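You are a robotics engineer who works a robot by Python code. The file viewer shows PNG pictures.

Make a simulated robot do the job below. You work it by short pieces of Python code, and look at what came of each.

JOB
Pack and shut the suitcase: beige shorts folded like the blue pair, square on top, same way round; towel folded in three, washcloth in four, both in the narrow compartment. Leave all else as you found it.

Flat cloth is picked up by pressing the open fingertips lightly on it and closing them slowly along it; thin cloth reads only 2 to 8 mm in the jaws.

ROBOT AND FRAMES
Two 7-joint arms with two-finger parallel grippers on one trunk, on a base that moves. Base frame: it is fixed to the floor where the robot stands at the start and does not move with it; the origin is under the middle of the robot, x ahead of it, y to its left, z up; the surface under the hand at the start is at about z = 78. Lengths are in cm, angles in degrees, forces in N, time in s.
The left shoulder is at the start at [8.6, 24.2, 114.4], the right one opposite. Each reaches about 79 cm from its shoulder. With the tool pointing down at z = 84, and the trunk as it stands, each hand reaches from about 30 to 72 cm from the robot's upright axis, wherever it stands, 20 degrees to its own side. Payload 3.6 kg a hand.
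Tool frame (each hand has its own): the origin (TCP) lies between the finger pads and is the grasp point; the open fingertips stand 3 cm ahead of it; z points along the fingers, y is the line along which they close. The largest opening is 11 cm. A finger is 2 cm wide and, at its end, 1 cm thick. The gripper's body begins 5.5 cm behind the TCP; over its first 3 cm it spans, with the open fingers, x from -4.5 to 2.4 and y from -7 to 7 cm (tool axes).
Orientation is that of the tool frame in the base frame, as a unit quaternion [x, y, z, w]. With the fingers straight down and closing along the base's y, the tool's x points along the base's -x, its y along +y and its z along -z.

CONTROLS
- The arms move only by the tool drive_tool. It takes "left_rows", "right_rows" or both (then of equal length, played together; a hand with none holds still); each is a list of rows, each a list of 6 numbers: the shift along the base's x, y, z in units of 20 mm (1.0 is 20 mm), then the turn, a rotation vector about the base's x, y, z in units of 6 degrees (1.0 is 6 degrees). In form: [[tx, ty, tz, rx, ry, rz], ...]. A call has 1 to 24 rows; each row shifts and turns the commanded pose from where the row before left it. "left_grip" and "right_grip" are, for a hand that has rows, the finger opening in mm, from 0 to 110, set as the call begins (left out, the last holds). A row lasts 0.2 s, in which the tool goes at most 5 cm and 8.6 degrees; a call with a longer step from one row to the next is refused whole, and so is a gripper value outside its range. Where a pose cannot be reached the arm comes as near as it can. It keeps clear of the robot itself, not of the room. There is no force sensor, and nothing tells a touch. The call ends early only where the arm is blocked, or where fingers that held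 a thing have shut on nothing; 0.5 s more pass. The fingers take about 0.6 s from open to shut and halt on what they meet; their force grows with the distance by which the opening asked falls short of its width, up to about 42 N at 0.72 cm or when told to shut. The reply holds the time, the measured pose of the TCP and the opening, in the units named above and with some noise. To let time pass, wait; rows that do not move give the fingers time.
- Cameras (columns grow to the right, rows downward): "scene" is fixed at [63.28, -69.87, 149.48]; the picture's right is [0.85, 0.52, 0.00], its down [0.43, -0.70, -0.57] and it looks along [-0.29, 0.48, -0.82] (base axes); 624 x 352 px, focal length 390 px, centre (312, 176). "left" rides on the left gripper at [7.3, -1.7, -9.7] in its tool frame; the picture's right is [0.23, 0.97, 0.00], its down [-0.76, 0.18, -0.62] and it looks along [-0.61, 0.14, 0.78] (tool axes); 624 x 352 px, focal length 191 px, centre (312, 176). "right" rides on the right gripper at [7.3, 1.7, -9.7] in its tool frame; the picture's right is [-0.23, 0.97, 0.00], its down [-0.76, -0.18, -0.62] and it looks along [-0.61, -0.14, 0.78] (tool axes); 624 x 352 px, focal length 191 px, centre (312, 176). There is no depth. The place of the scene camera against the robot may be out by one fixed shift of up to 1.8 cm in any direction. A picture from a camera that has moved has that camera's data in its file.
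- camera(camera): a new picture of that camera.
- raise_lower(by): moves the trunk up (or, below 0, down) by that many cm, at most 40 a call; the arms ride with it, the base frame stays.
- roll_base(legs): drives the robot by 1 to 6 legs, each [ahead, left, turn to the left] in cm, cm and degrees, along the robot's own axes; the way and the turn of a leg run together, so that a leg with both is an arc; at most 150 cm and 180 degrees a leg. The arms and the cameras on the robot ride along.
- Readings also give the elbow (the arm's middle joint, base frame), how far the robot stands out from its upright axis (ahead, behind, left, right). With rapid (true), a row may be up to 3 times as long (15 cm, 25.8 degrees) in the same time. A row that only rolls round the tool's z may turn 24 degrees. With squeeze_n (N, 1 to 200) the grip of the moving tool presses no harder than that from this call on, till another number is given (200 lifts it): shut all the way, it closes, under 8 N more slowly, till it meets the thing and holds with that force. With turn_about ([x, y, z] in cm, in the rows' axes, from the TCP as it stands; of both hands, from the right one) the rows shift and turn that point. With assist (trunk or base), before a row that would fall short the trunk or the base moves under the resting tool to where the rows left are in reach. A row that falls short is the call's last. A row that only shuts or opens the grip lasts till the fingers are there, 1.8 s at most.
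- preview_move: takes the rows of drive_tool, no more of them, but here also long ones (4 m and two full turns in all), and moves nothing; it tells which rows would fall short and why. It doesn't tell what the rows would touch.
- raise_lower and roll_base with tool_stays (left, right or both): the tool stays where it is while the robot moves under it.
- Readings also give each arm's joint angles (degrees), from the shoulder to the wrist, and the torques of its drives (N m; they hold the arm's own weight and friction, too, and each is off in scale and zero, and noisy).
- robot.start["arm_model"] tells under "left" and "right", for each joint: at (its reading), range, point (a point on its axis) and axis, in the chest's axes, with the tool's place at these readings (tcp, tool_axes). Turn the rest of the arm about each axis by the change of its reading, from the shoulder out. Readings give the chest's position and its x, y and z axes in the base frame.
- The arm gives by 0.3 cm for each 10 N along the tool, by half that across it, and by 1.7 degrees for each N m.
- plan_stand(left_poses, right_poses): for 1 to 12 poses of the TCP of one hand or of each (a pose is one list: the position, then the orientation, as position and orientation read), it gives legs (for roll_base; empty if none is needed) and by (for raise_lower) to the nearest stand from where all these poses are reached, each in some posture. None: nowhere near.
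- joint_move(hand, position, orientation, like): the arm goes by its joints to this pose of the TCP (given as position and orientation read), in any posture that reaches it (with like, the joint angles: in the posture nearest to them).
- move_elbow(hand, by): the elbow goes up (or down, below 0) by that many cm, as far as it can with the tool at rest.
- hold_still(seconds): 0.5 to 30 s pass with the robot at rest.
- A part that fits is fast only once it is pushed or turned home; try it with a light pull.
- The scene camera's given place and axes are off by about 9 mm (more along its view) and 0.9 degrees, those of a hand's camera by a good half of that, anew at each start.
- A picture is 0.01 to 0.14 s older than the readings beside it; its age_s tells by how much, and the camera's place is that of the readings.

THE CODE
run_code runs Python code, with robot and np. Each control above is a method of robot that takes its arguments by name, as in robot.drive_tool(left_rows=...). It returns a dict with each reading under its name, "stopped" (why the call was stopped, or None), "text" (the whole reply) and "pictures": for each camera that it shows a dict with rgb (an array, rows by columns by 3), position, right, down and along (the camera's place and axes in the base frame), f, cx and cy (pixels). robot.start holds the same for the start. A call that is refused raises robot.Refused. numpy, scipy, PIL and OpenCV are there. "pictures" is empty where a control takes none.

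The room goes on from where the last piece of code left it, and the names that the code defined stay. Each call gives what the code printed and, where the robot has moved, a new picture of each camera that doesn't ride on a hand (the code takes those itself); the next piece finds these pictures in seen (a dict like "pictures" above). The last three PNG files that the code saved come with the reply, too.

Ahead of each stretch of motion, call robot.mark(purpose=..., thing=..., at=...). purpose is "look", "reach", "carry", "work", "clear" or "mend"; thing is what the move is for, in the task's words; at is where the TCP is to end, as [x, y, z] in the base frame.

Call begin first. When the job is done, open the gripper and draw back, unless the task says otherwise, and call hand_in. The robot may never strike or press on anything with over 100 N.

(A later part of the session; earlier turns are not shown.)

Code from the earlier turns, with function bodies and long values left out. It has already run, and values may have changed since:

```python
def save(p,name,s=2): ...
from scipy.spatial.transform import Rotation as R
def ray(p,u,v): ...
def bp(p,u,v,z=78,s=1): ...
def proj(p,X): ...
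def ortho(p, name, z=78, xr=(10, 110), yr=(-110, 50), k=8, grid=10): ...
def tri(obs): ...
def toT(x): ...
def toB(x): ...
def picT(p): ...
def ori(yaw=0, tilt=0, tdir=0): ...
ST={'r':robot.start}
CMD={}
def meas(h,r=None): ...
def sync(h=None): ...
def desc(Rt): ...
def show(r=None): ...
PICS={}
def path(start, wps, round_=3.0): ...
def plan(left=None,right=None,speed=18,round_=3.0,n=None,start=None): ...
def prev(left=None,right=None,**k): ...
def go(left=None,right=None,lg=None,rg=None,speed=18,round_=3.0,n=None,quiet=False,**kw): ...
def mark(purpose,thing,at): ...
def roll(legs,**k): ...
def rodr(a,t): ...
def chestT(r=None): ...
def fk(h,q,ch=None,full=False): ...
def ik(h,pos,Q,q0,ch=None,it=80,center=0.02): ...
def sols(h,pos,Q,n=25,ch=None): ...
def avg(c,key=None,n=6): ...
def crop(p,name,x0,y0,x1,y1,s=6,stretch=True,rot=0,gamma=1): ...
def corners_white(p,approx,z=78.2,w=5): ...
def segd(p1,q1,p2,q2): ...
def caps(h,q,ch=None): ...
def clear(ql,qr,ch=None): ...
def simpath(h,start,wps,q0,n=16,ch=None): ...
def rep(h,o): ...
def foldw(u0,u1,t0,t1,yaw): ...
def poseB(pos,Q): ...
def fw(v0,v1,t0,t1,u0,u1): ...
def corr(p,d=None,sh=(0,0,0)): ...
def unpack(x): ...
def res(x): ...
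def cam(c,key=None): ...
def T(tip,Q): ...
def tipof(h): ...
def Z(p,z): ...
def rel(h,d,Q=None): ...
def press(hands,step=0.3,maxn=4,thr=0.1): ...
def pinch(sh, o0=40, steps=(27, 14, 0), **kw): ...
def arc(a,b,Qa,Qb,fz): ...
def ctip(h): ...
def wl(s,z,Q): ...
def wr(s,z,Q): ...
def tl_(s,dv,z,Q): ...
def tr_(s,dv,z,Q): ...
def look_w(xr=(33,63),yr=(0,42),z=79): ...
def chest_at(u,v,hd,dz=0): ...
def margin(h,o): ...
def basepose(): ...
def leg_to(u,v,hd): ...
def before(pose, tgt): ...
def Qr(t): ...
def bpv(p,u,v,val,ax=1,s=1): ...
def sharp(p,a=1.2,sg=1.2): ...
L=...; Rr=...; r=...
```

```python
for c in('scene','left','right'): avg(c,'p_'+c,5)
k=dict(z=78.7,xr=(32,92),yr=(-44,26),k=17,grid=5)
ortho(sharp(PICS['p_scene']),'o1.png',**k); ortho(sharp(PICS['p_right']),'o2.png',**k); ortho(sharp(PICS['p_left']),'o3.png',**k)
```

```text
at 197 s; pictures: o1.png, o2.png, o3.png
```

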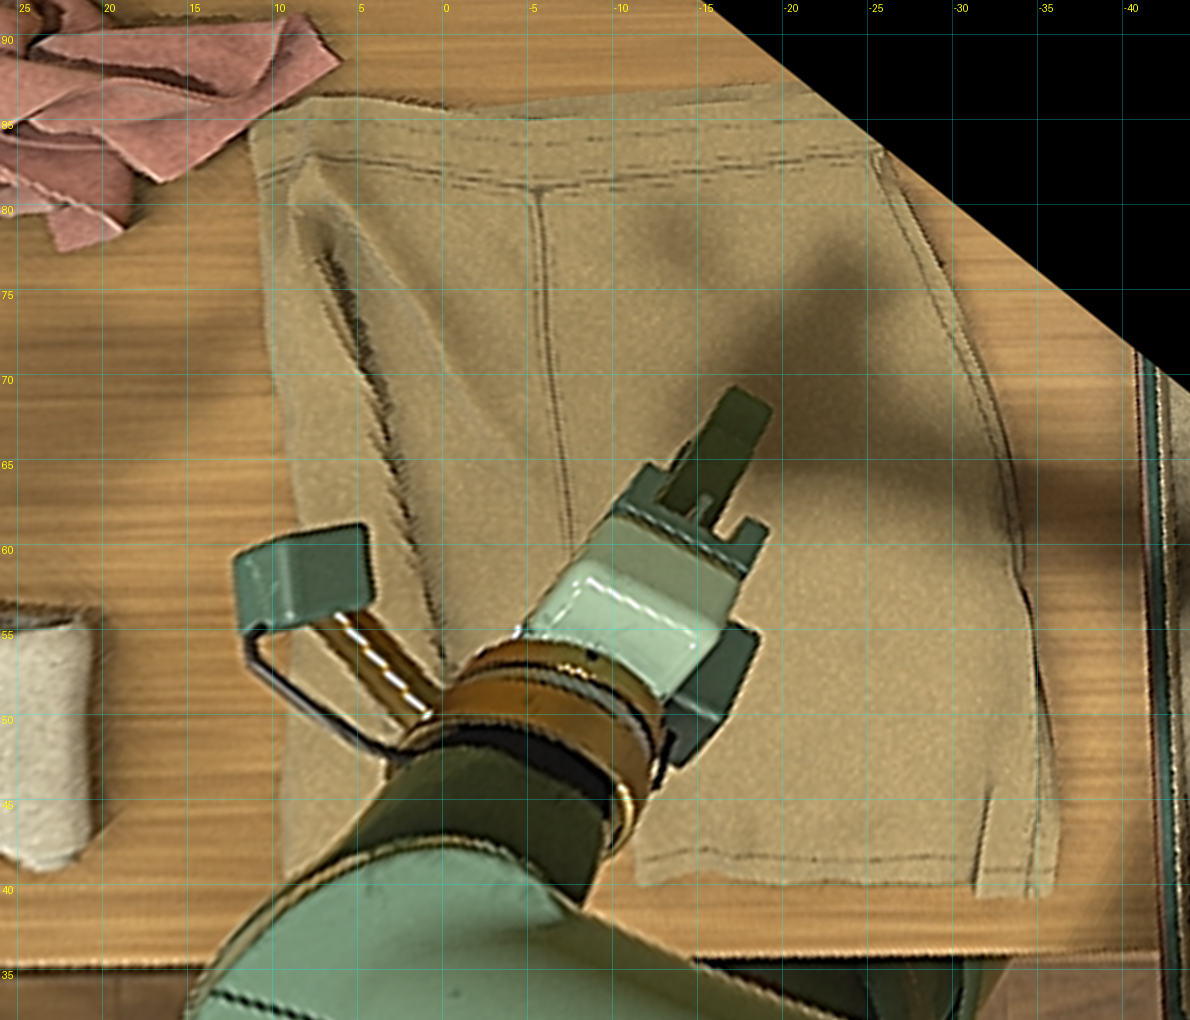

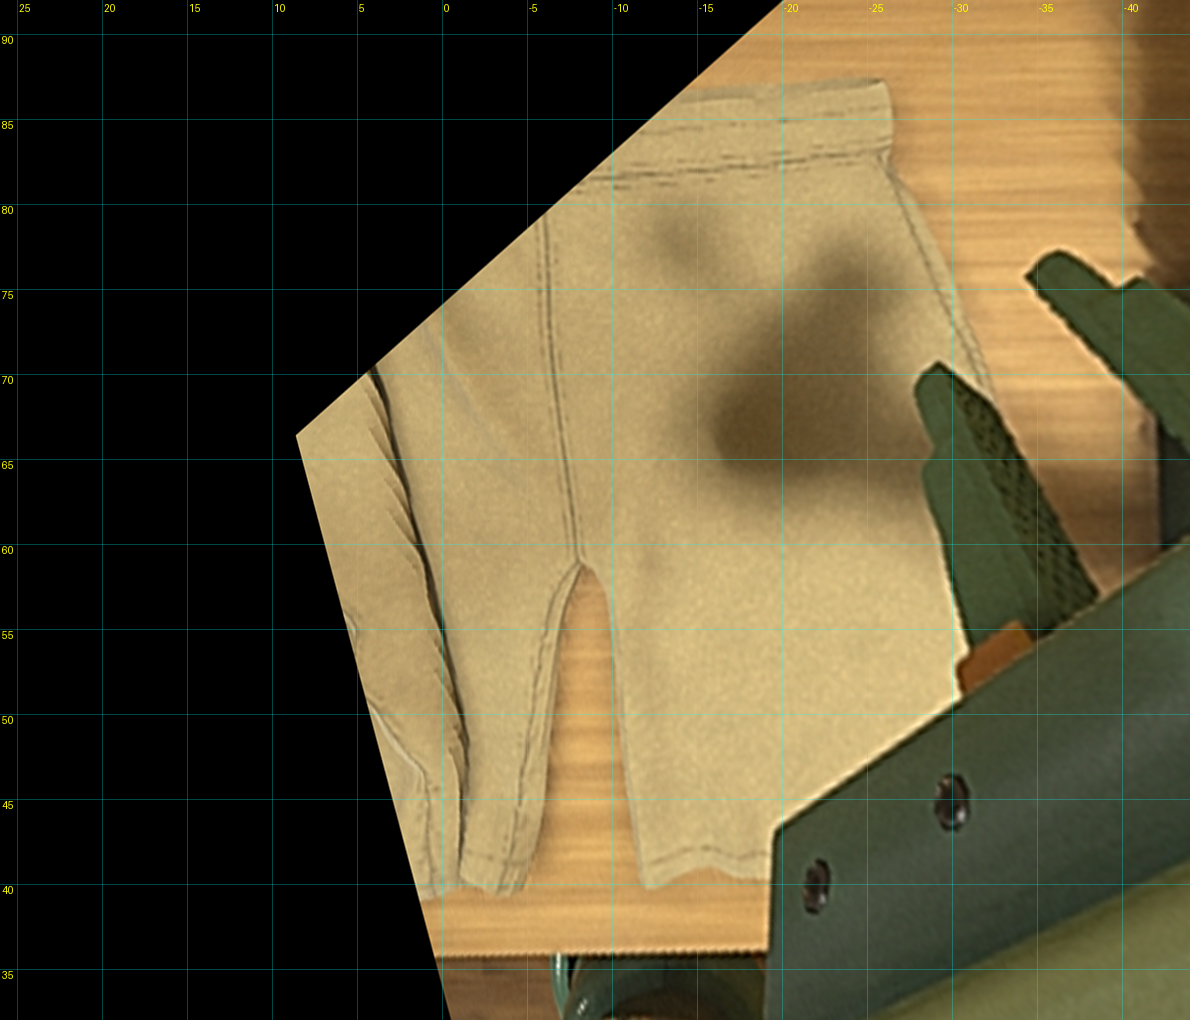

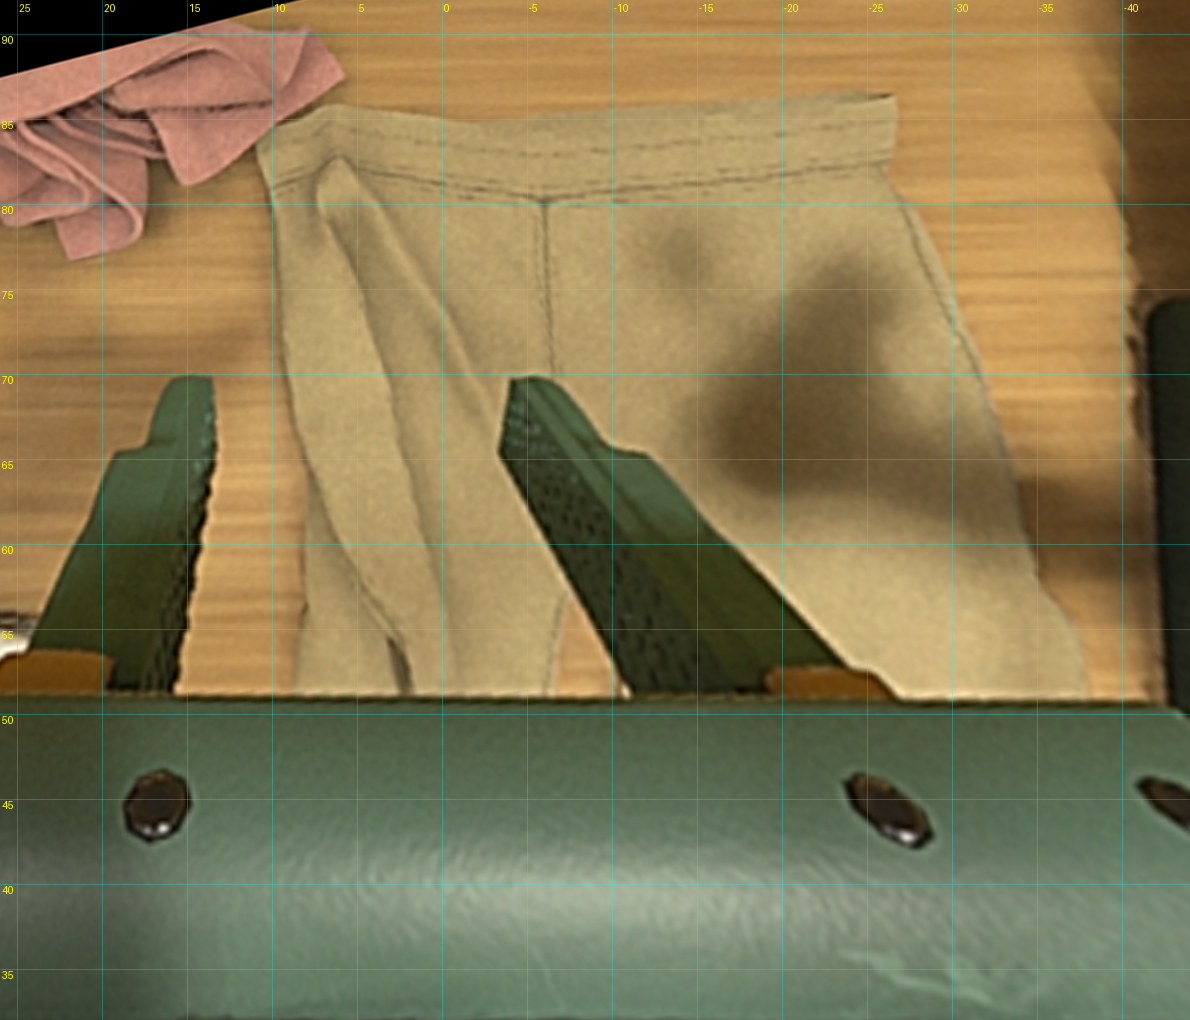

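```python
ql=ST['r']['left_joint angles']; qr=ST['r']['right_joint angles']
for base in[(15,10,-45),(14,6,-38),(13,4,-32)]:
    ch=chest_at(*base)
    gl=T([83.3,-7.4,78.3],ori(2,12,2)); gr=T([42,-8.2,78.4],ori(182))
    q1,e1,_=ik('left',*gl,[100,30,-110,70,-110,80,-100],ch); q2,e2,_=ik('right',*gr,[100,10,-115,110,-130,80,20],ch)
    # side by side in the robot frame
    Rz=R.from_euler('z',base[2],degrees=True); o=np.array([base[0],base[1],0])
    el=T(o+Rz.apply([52,20.5,107]),Rz*ori(90,15,0)); er=T(o+Rz.apply([52,-20.5,107]),Rz*ori(270,15,0))
    a=simpath('left',gl,[T([82,-7.4,104],ori(2,25,2))],q1,6,ch); b=simpath('right',gr,[T([42,-8.2,106],ori(182,5,0))],q2,6,ch)
    print(base); rep('left',a); rep('right',b); print('   clear',np.round([clear(x[0],y[0],ch) for x,y in zip(a,b)]))
ch=chest_at(11,-12,0)
a=simpath('left',T([73,8,106],ori(90,15,0)),[T([47,8,80],ori(90,25,0))],[110,20,-100,80,-110,100,-50],8,ch)
b=simpath('right',T([73,-33,106],ori(-90,15,0)),[T([47,-33,80],ori(-90,25,0))],[110,20,-100,80,-110,100,-50],8,ch); rep('left',a); rep('right',b)
```

```text
(15, 10, -45)
   left maxerr 0.00 margin [36. 65. 26. 52. 40. 65. 51.] q0 [  97.   42. -113.   73. -118.   74. -118.] q1 [ 134.   45. -121.   92. -123.   99. -121.]
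   right maxerr 0.00 margin [ 36.  17.  29.  29.  47.  72. 126.] q0 [ 102.   -6. -118.  106. -117.   74.   46.] q1 [134.   4. -92. 111. -90.  92.  30.]
   clear [18. 17. 17. 17. 16. 15.]
(14, 6, -38)
   left maxerr 0.00 margin [38. 59. 27. 56. 44. 69. 48.] q0 [  97.   36. -114.   68. -115.   72. -123.] q1 [ 132.   40. -120.   88. -120.   95. -124.]
   right maxerr 0.00 margin [ 35.  17.  29.  27.  46.  72. 117.] q0 [ 102.   -6. -118.  108. -118.   74.   55.] q1 [135.   4. -91. 113. -90.  92.  39.]
   clear [18. 16. 16. 16. 15. 14.]
(13, 4, -32)
   left maxerr 0.00 margin [40. 50. 28. 56. 48. 73. 42.] q0 [  96.   27. -114.   58. -111.   72. -130.] q1 [ 130.   32. -119.   82. -116.   91. -127.]
   right maxerr 0.00 margin [ 35.  19.  29.  26.  45.  72. 111.] q0 [ 102.   -4. -118.  110. -119.   74.   61.] q1 [135.   5. -91. 114. -90.  92.  45.]
   clear [17. 16. 15. 15. 15. 14.]
   left maxerr 7.17 margin [44. 55.  4.  0.  0. 67. 99.] q0 [ 126.   32. -107.   80. -109.   97.  -73.] q1 [ 111.   39. -143.  144. -164.   84.   10.]
   right maxerr 7.77 margin [44. 57.  6.  0.  0. 67. 98.] q0 [ 126.   34. -107.   81. -109.   97.  -74.] q1 [ 109.   45. -141.  144. -164.   85.    4.]
at 197 s; pictures: none, as the robot has not moved
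```

```python
tg=(13,4,-32)
hl=T([82,-7.4,88],ori(2,12,2)); hr=T([43,-8.2,89],ori(182,8,0))
bl=before(hl,tg); br=before(hr,tg); print(bl[0],desc(bl[1]),br[0],desc(br[1]))
L=[T([74,12,100],ori(110,20,10)),(bl[0]+[0,0,4],bl[1])]; Rr=[br]
r=prev(left=L,right=Rr)
if 'every row' in r['text']:
    mark('reach','beige shorts, centre line',hl[0])
    go(left=L,right=Rr,lg=70,rg=110,speed=22,quiet=True)
    roll([leg_to(*tg)])
    for c in('scene','left','right'): avg(c,'q_'+c,3)
    ortho(sharp(PICS['q_right']),'o2.png',z=78.7,xr=(32,58),yr=(-30,20),k=24,grid=5); save(PICS['q_left'],'l.png'); save(PICS['q_right'],'r.png')
```

```text
[80.52 15.5  90.93] yaw 34.0 tilt 12.0 dir 34 [48.02 -5.7  91.97] yaw -146.0 tilt 8.0 dir 32
every row is in reach
t 204.0 stopped None base [13.55  3.63] -31.9 chest [ 19.     0.35 114.66]
  left [81.49 -7.25 94.79] yaw 2.4 tilt 11.7 dir 2 open 6.99 J [114.5, 31.8, -116.6, 72.1, -108.9, 85.4, -131.9] elb [ 64.09  17.57 119.71]
  right [42.54 -8.19 91.92] yaw -177.6 tilt 8.0 dir 0 open 10.97 J [96.1, 3.3, -93.7, 120.9, -138.3, 107.3, 49.7] elb [ 34.87 -36.65 111.6 ]
at 204 s; pictures: scene, o2.png, l.png, r.png
```

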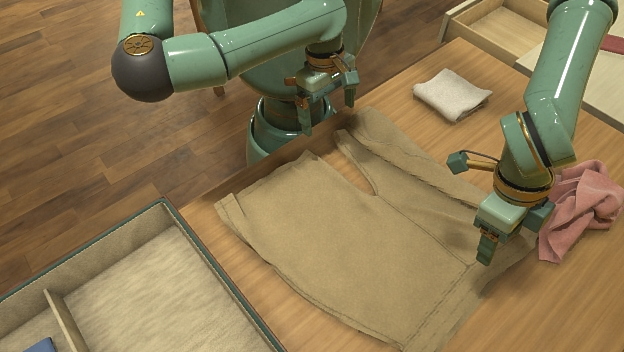

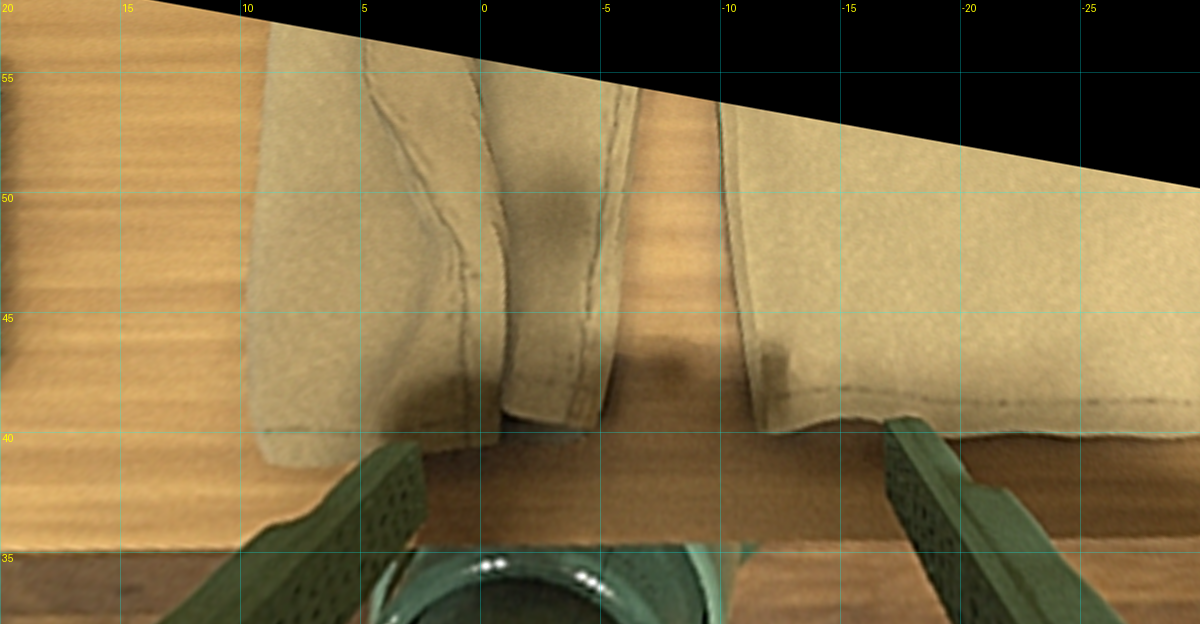

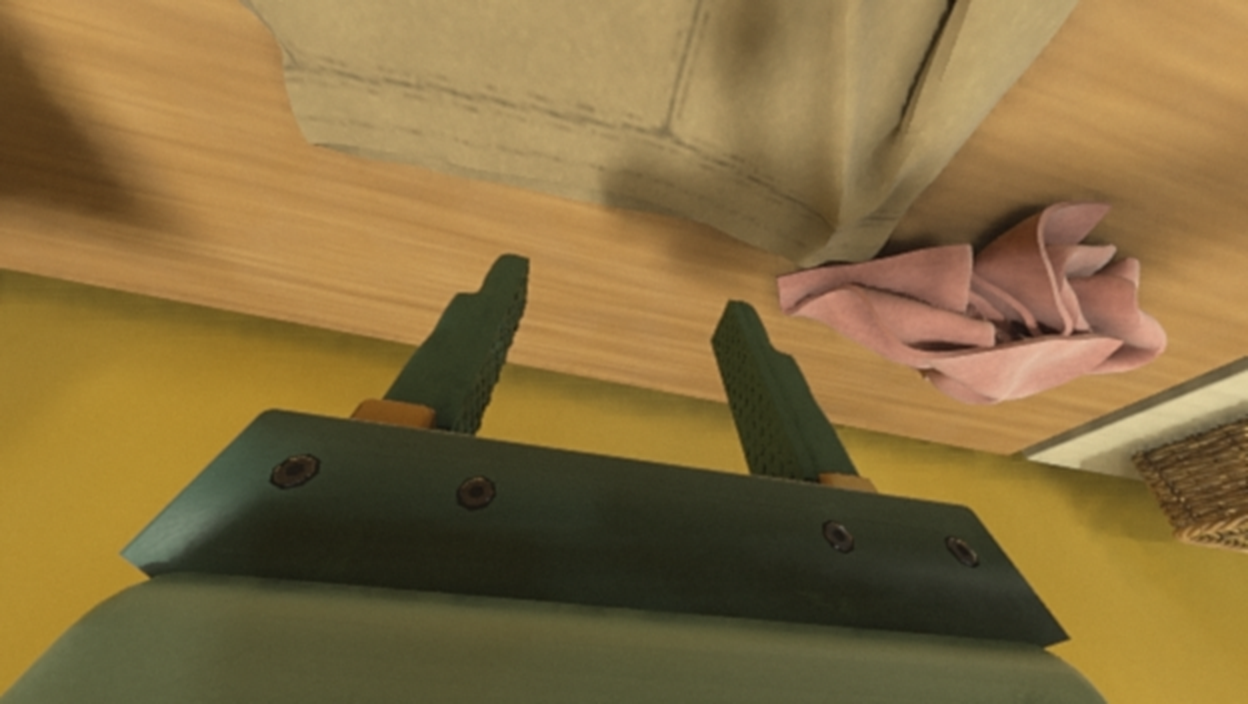

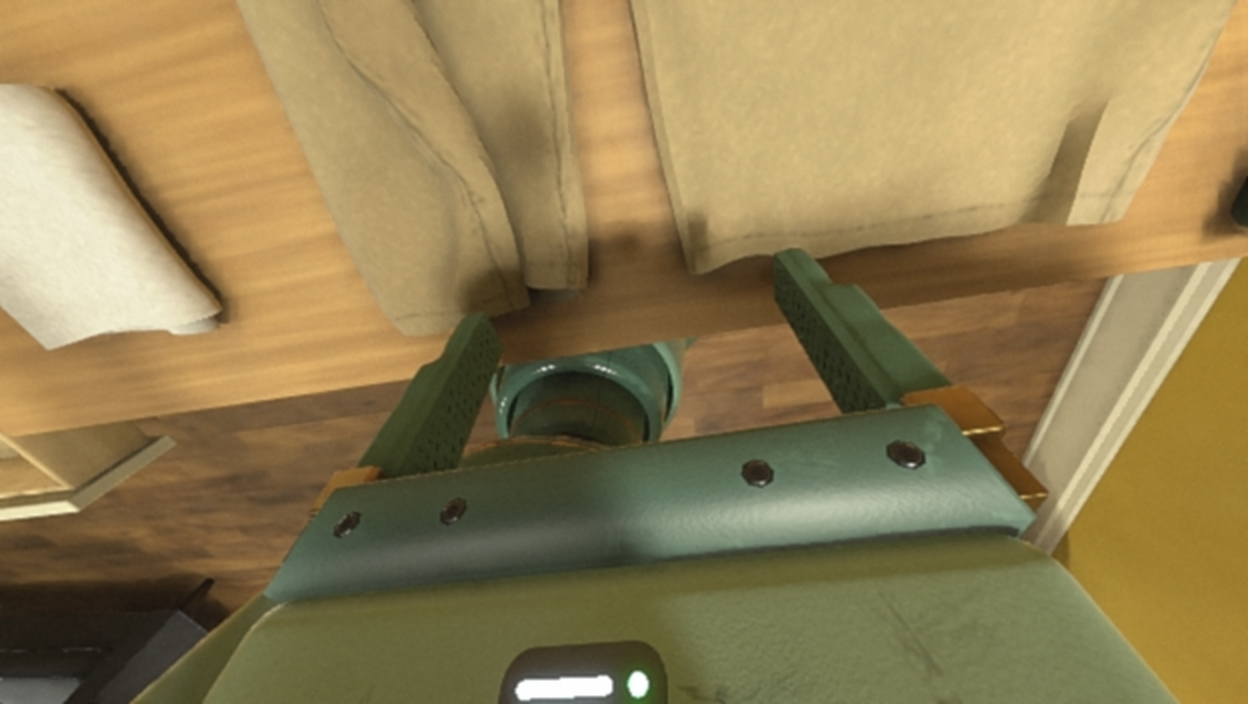

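```python
show()
p=avg('scene','s_a',4); save(p,'s.png')
pl=avg('left','l_a',3); save(pl,'l.png')
pr=avg('right','r_a',3); save(pr,'r.png')
```

```text
t 204.0 stopped None base [13.55  3.63] -31.9 chest [ 19.     0.35 114.66]
  left [81.49 -7.25 94.79] yaw 2.4 tilt 11.7 dir 2 open 6.99 J [114.5, 31.8, -116.6, 72.1, -108.9, 85.4, -131.9] elb [ 64.09  17.57 119.71]
  right [42.54 -8.19 91.92] yaw -177.6 tilt 8.0 dir 0 open 10.97 J [96.1, 3.3, -93.7, 120.9, -138.3, 107.3, 49.7] elb [ 34.87 -36.65 111.6 ]
at 204 s; pictures: s.png, l.png, r.png
```

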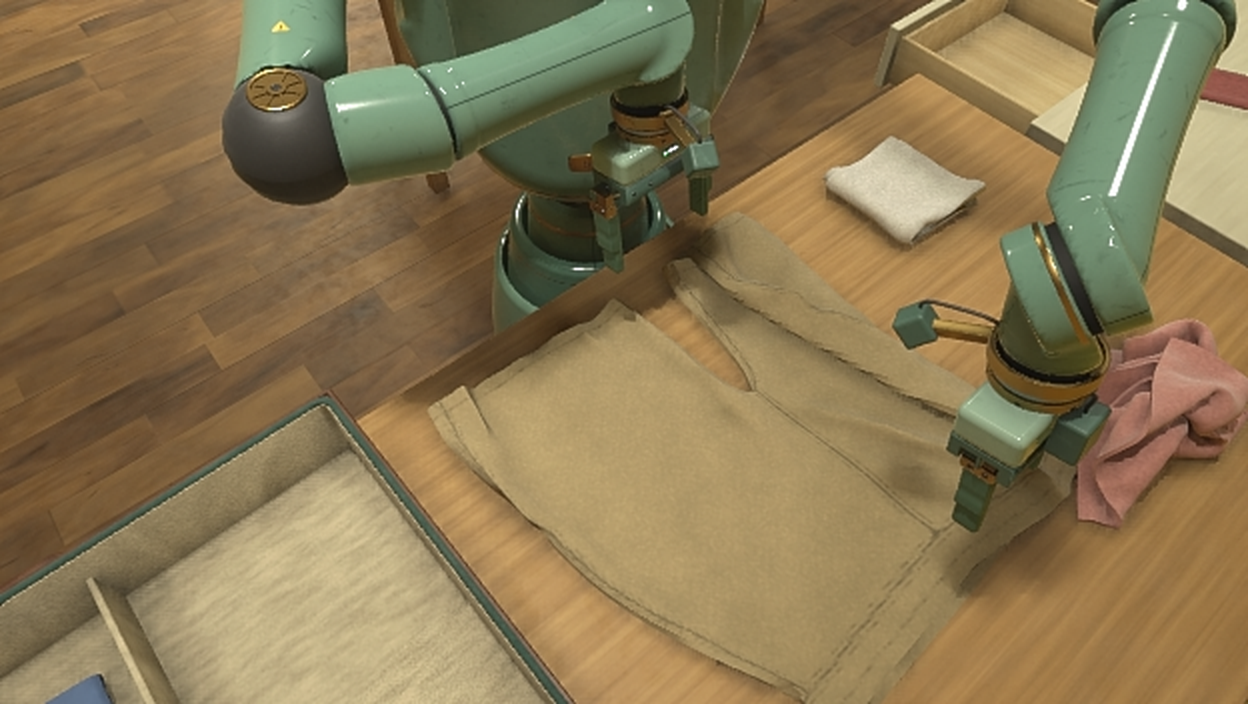

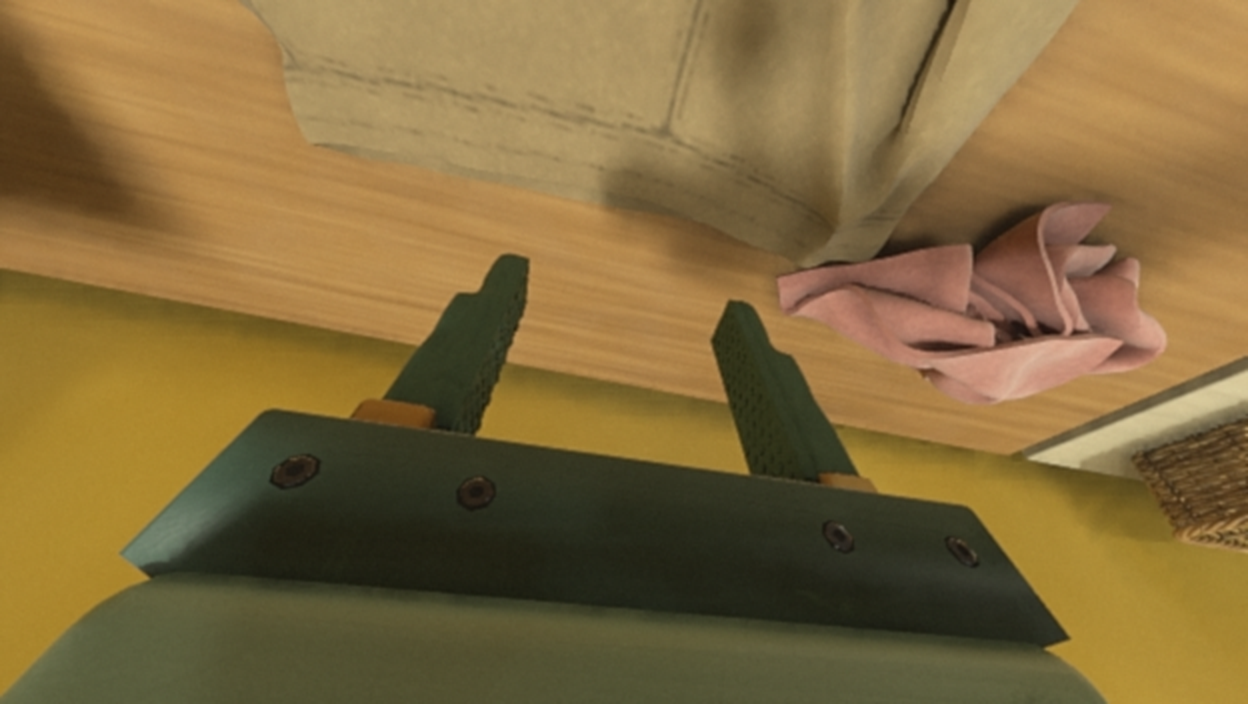

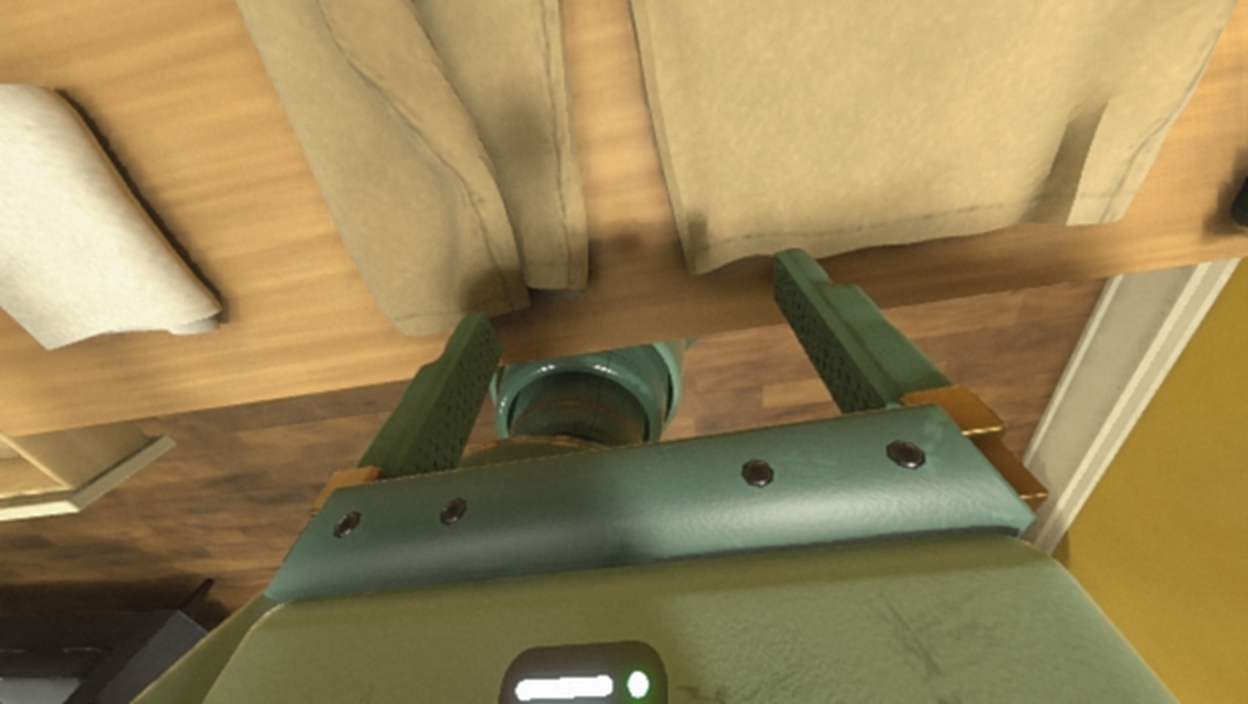

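```python
ortho(pr,'o1.png',z=78.6,xr=(32,66),yr=(-25,15),k=24,grid=2)
ortho(pl,'o2.png',z=78.6,xr=(68,95),yr=(-30,15),k=22,grid=2)
print(CMD)
import dis
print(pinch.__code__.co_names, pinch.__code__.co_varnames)
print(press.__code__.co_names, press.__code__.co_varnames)
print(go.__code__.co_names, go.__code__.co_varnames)
dis.dis(pinch)
```

```text
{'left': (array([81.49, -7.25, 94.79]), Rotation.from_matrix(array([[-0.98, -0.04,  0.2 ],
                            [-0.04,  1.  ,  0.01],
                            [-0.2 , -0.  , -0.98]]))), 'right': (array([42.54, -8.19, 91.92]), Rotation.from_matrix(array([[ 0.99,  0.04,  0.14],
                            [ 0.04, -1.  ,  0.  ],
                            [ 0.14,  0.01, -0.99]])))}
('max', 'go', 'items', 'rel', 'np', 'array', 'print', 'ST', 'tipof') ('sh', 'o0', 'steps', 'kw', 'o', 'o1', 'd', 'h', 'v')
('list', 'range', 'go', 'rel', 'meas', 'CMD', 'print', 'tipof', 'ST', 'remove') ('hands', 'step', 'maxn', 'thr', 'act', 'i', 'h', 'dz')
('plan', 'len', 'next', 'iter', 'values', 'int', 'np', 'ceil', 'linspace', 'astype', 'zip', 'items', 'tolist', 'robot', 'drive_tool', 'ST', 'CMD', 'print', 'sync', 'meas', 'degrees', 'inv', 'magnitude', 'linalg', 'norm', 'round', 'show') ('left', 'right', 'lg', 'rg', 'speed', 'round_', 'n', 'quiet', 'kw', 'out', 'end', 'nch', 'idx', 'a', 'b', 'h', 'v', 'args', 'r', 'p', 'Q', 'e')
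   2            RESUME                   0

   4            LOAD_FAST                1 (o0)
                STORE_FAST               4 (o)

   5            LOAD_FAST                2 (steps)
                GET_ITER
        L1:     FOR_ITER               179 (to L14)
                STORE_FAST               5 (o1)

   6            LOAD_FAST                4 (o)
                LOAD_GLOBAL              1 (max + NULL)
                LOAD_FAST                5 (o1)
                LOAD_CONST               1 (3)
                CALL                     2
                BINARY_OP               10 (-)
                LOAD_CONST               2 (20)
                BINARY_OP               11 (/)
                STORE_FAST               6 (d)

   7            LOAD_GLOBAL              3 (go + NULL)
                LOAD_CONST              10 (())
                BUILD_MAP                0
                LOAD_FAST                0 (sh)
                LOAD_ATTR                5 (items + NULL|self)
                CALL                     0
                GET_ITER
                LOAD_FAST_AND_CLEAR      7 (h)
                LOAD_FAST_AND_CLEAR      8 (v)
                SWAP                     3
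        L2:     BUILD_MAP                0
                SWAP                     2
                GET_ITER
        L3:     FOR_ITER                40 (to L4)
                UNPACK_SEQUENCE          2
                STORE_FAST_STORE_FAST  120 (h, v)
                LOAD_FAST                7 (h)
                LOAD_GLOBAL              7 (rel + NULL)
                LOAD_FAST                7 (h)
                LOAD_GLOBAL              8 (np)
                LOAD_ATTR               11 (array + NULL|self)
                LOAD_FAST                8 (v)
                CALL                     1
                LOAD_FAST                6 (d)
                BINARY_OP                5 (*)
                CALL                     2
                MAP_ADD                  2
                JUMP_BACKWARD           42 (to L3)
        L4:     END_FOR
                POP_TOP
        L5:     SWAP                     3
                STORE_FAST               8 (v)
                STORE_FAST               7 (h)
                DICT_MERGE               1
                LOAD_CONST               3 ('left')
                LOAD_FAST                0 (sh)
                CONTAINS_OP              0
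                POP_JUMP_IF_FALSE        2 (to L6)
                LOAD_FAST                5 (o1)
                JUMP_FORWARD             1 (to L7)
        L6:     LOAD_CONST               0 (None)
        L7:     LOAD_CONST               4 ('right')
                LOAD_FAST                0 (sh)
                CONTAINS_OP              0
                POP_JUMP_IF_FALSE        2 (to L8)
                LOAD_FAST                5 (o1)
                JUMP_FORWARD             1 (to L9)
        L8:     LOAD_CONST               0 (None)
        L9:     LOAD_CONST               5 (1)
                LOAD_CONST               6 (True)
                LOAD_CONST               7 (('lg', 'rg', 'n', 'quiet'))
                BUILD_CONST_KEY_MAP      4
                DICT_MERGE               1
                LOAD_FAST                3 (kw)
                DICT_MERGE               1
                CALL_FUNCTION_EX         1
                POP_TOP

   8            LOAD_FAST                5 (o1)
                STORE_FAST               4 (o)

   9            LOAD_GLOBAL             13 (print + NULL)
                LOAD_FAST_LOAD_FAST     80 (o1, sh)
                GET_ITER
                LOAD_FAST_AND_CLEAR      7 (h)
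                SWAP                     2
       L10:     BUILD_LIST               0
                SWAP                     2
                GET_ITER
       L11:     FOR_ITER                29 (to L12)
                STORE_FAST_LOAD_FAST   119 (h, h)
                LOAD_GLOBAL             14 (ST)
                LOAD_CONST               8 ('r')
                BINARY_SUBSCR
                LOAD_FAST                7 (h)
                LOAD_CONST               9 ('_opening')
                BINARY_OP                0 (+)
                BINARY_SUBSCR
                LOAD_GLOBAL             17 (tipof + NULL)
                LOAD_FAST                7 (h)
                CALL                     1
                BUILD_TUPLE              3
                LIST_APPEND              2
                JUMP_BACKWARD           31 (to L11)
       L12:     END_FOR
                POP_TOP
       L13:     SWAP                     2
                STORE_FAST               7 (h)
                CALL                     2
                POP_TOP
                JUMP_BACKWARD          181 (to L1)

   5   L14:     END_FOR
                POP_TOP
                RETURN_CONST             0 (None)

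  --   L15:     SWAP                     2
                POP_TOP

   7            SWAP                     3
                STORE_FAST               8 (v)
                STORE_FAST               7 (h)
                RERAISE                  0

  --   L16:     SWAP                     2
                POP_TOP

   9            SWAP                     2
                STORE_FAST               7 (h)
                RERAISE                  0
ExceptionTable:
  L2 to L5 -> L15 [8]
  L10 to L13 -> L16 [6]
at 204 s; pictures: o1.png, o2.png
```

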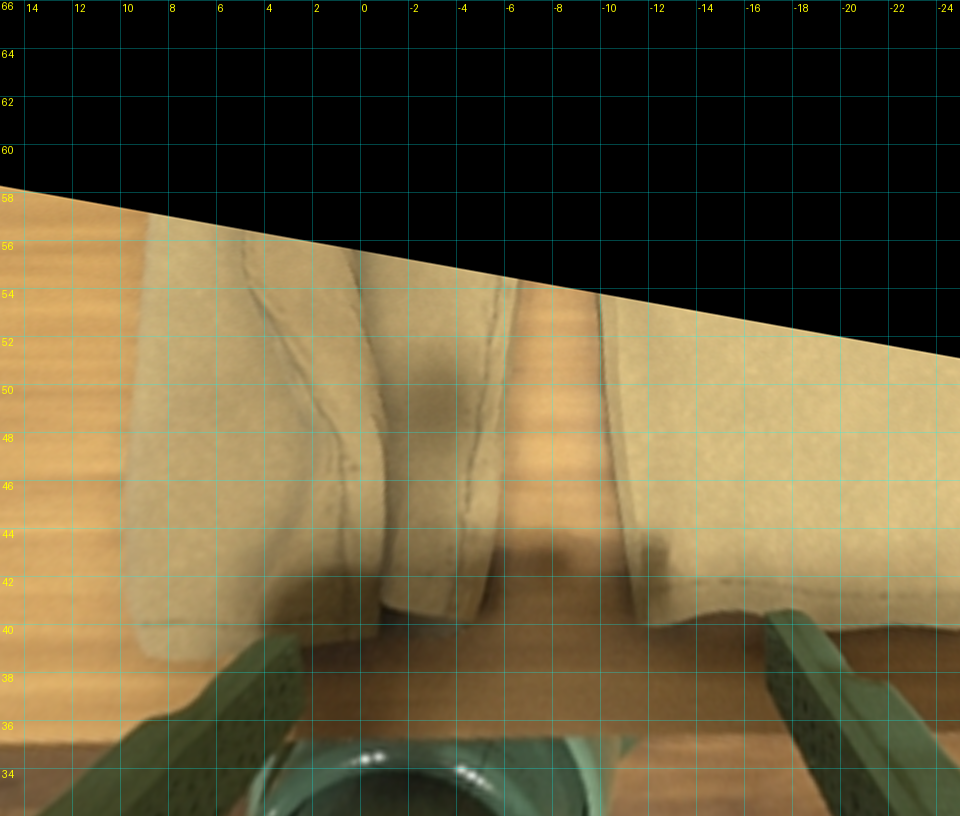

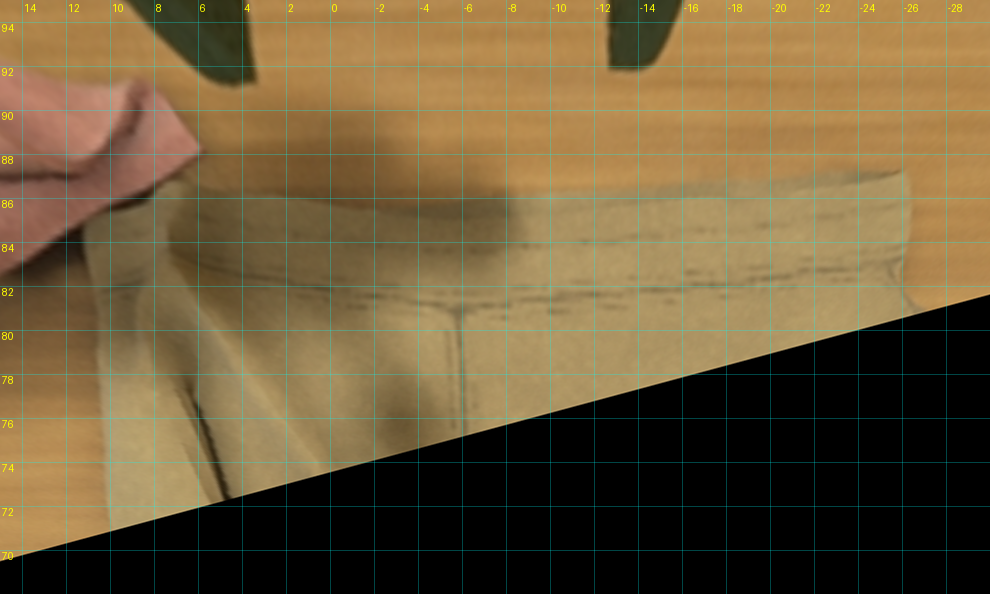

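```python
QL=ori(2,12,2); QR=ori(182,8,0)
L1=T([83.3,-7.4,79.1],QL); R1=T([42.2,-8.45,79.4],QR)
r=prev(left=[L1],right=[R1]); print('every row' in r['text'])
mark('reach','beige shorts',L1[0])
go(left=[L1],right=[R1],lg=70,rg=110,speed=14)
press(['left','right'],0.3,5,0.15)
pl=avg('left','l_b',2); pr=avg('right','r_b',2); save(pl,'l.png'); save(pr,'r.png')
```

```text
every row is in reach
True
t 206.2 stopped None base [13.55  3.63] -31.9 chest [ 18.98   0.39 114.67]
  left [82.71 -7.37 82.09] yaw 1.9 tilt 12.0 dir 1 open 6.99 J [98.5, 27.5, -115.7, 61.0, -110.4, 71.8, -129.3] elb [ 64.18  14.94 111.99]
  right [41.74 -8.4  82.42] yaw -177.8 tilt 8.1 dir -1 open 10.97 J [86.3, 3.8, -105.1, 117.5, -148.9, 99.1, 53.4] elb [ 33.85 -36.47 105.81]
left tip [83.38 -7.38 78.87] dz 0.07 [18.71, 0.06, 4.73, -1.17, -0.1, -0.14, -0.04]
right tip [42.22 -8.44 79.08] dz -0.02 [10.81, -0.85, 7.41, 2.0, -0.25, -0.09, 0.0]
left tip [83.34 -7.33 78.61] dz 0.11 [18.41, 0.04, 4.43, -1.63, -0.06, -0.17, -0.09]
right tip [42.18 -8.38 78.85] dz 0.05 [10.35, -1.89, 6.95, 1.94, -0.23, -0.1, 0.0]
left tip [83.35 -7.34 78.31] dz 0.11 [17.79, 0.23, 4.21, -1.29, 0.0, -0.14, -0.05]
right tip [42.21 -8.38 78.55] dz 0.05 [10.37, -0.85, 6.91, 1.99, -0.17, 0.0, 0.0]
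left tip [83.3  -7.36 78.23] dz 0.33 [14.67, -0.56, 3.28, -1.13, 0.39, -0.07, -0.05]
right tip [42.16 -8.38 78.47] dz 0.27 [8.91, -0.81, 4.54, 1.5, 0.11, 0.21, -0.06]
at 209 s; pictures: scene, l.png, r.png
```

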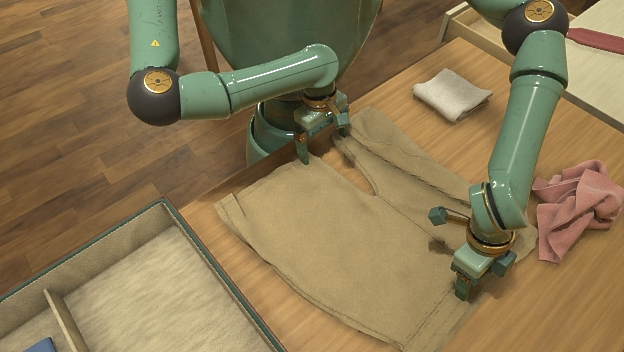

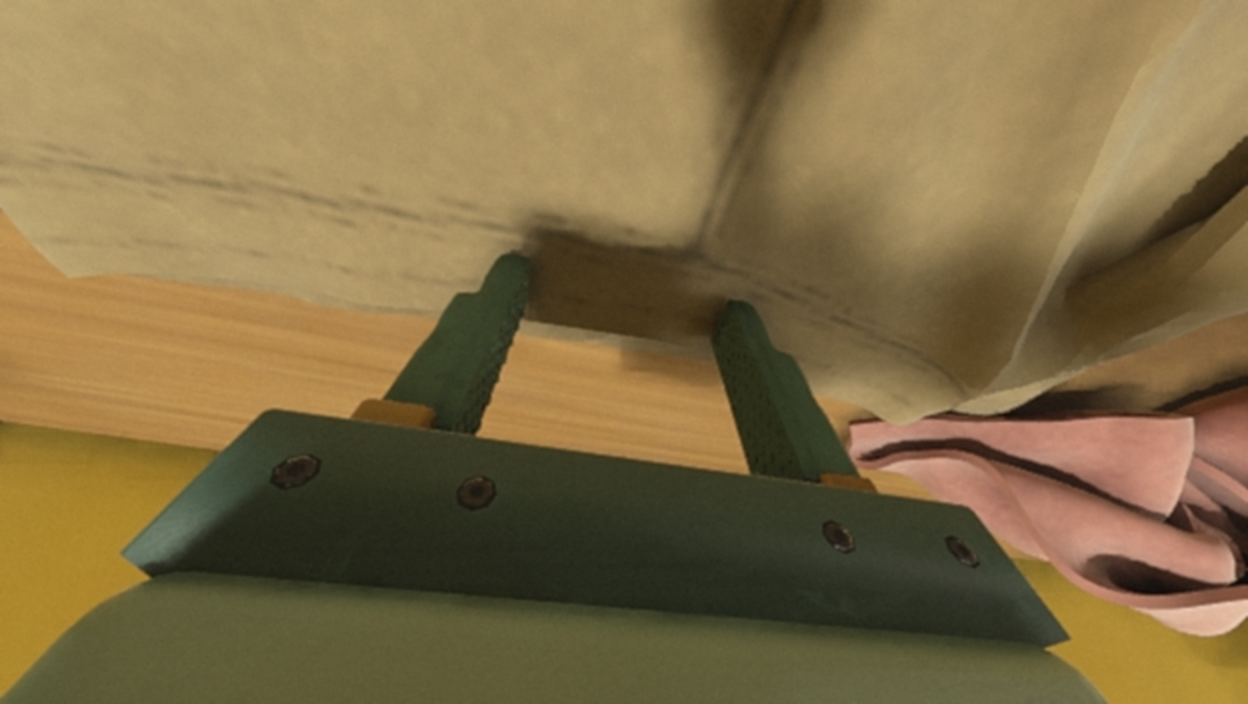

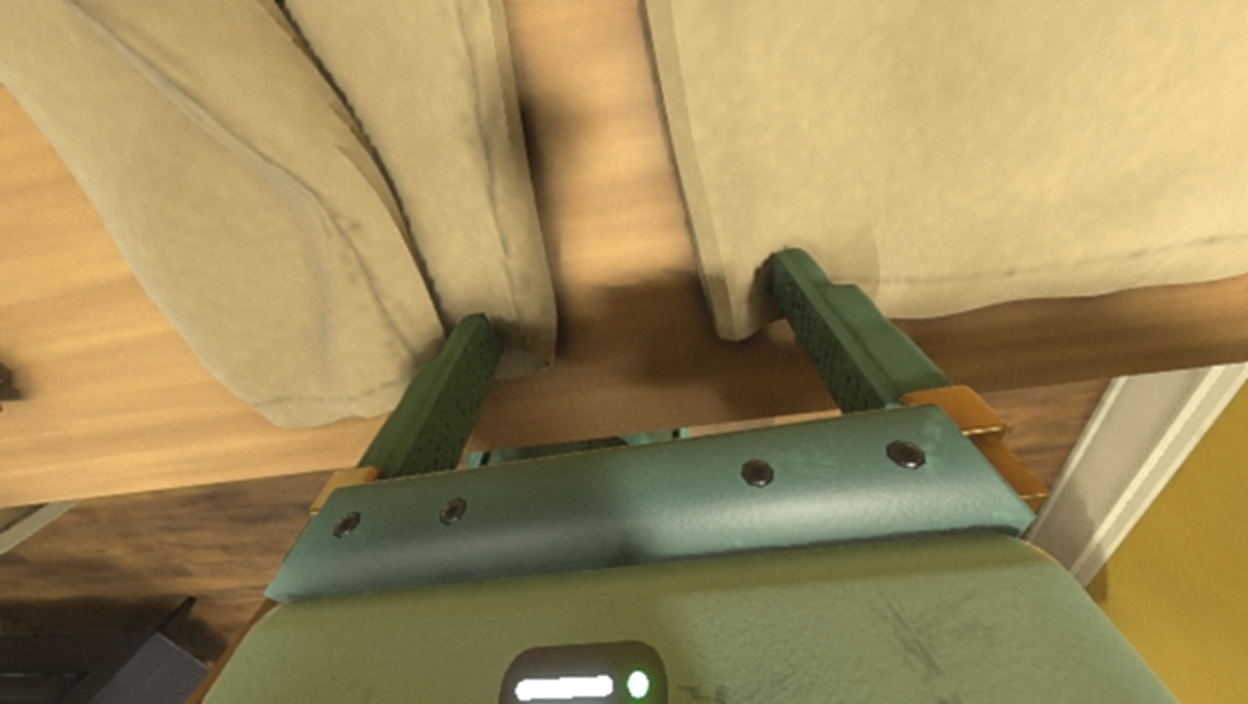

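```python
mark('work','beige shorts',CMD['left'][0])
from PIL import Image
ims=[]
for lo,ro in [(54,80),(38,54),(20,30)]:
    go(left=[rel('left',[0,0,0])],right=[rel('right',[0,0,0])],lg=lo,rg=ro,n=1,quiet=True)
    print(ST['r']['left_opening'],ST['r']['right_opening'],tipof('left'),tipof('right'))
    a=cam('left'); b=cam('right')
    ims.append(np.hstack([a['rgb'][40:240,180:440],b['rgb'][40:240,180:440]]))
im=np.vstack(ims).astype(np.uint8)
Image.fromarray(im).resize((im.shape[1]*2,im.shape[0]*2),Image.LANCZOS).save('m.png')
```

```text
Traceback (most recent call last):
  File "code83", line 5, in <module>
    go(left=[rel('left',[0,0,0])],right=[rel('right',[0,0,0])],lg=lo,rg=ro,n=1,quiet=True)
    ~~^^^^^^^^^^^^^^^^^^^^^^^^^^^^^^^^^^^^^^^^^^^^^^^^^^^^^^^^^^^^^^^^^^^^^^^^^^^^^^^^^^^^
  File "code4", line 82, in go
    out,end=plan(left,right,speed,round_,n)
            ~~~~^^^^^^^^^^^^^^^^^^^^^^^^^^^
  File "code4", line 62, in plan
    if w is not None: F[h]=path((start or CMD)[h],w,round_)
                           ~~~~^^^^^^^^^^^^^^^^^^^^^^^^^^^^
  File "code4", line 45, in path
    Ps.append(np.array(w[0],float)); Qs.append(w[1] if w[1] is not None else Qs[-1])
              ~~~~~~~~^^^^^^^^^^^^
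ValueError: setting an array element with a sequence. The requested array has an inhomogeneous shape after 1 dimensions. The detected shape was (2,) + inhomogeneous part.
at 209 s; pictures: none, as the robot has not moved
```

```python
print(rel('left',[0,0,0]))
ims=[]
for lo,ro in [(54,80),(38,54),(20,30)]:
    go(left=rel('left',[0,0,0]),right=rel('right',[0,0,0]),lg=lo,rg=ro,n=1,quiet=True)
    print(ST['r']['left_opening'],ST['r']['right_opening'],tipof('left'),tipof('right'))
    a=cam('left'); b=cam('right')
    ims.append(np.hstack([a['rgb'][40:240,180:440],b['rgb'][40:240,180:440]]))
im=np.vstack(ims).astype(np.uint8)
Image.fromarray(im).resize((im.shape[1]*2,im.shape[0]*2),Image.LANCZOS).save('m.png')
```

```text
[(array([82.68, -7.42, 80.83]), None)]
5.24 8.03 [83.28 -7.41 78.23] [42.13 -8.35 78.46]
3.75 5.36 [83.27 -7.43 78.23] [42.16 -8.35 78.46]
1.98 2.94 [83.27 -7.41 78.23] [42.12 -8.33 78.46]
at 216 s; pictures: scene, m.png
```

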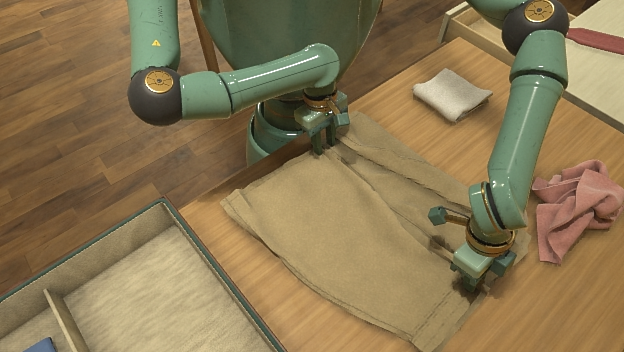

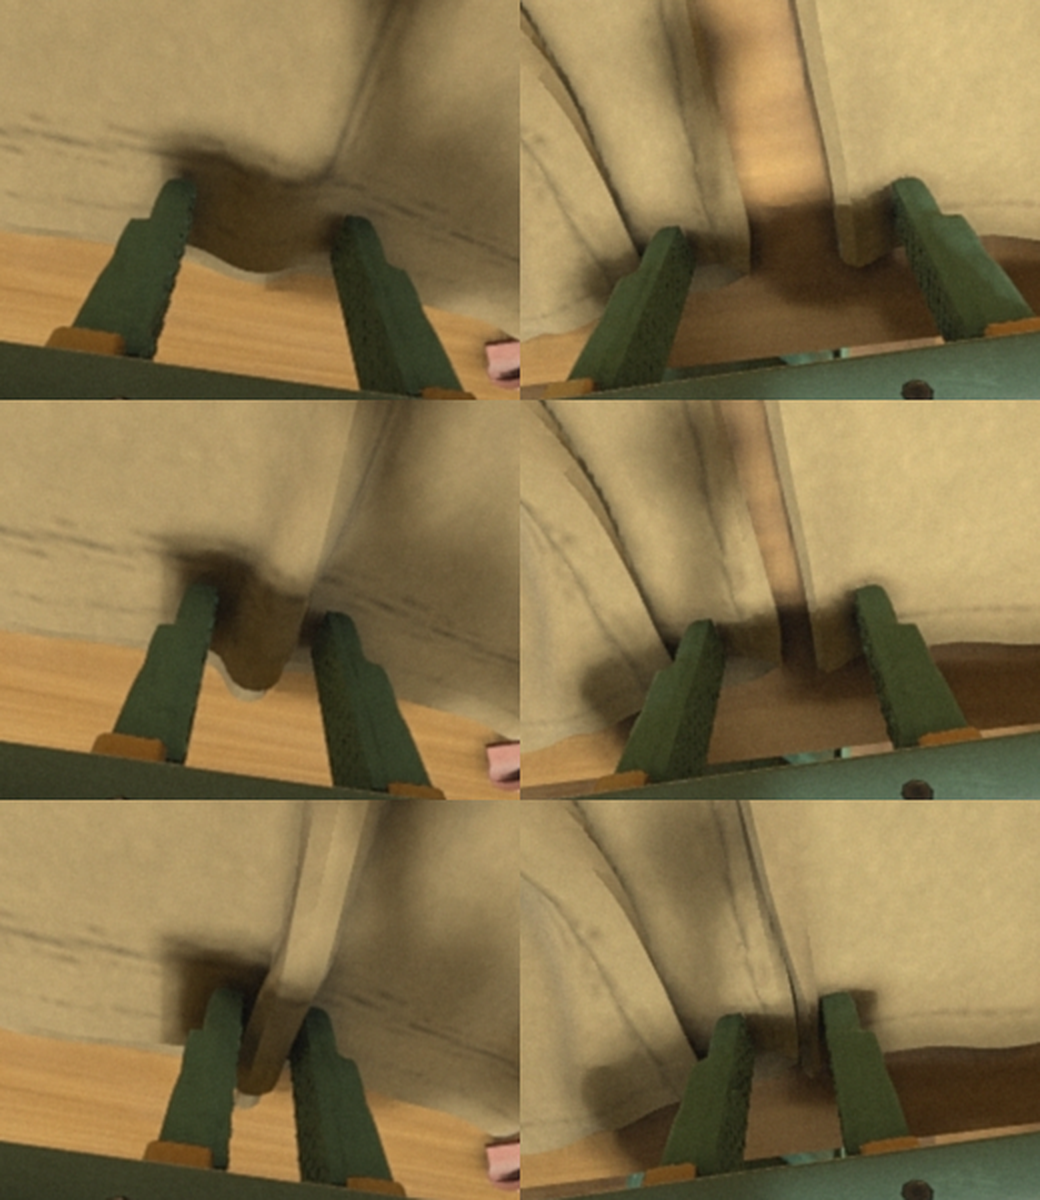

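```python
pr=avg('right','r_c',6); crop(sharp(pr),'r.png',240,80,400,220,7)
p=avg('scene','s_c',6); crop(sharp(p),'s.png',270,90,420,220,7)
ortho(pr,'o1.png',z=78.6,xr=(36,54),yr=(-20,6),k=40,grid=2)
```

```text
at 216 s; pictures: r.png, s.png, o1.png
```

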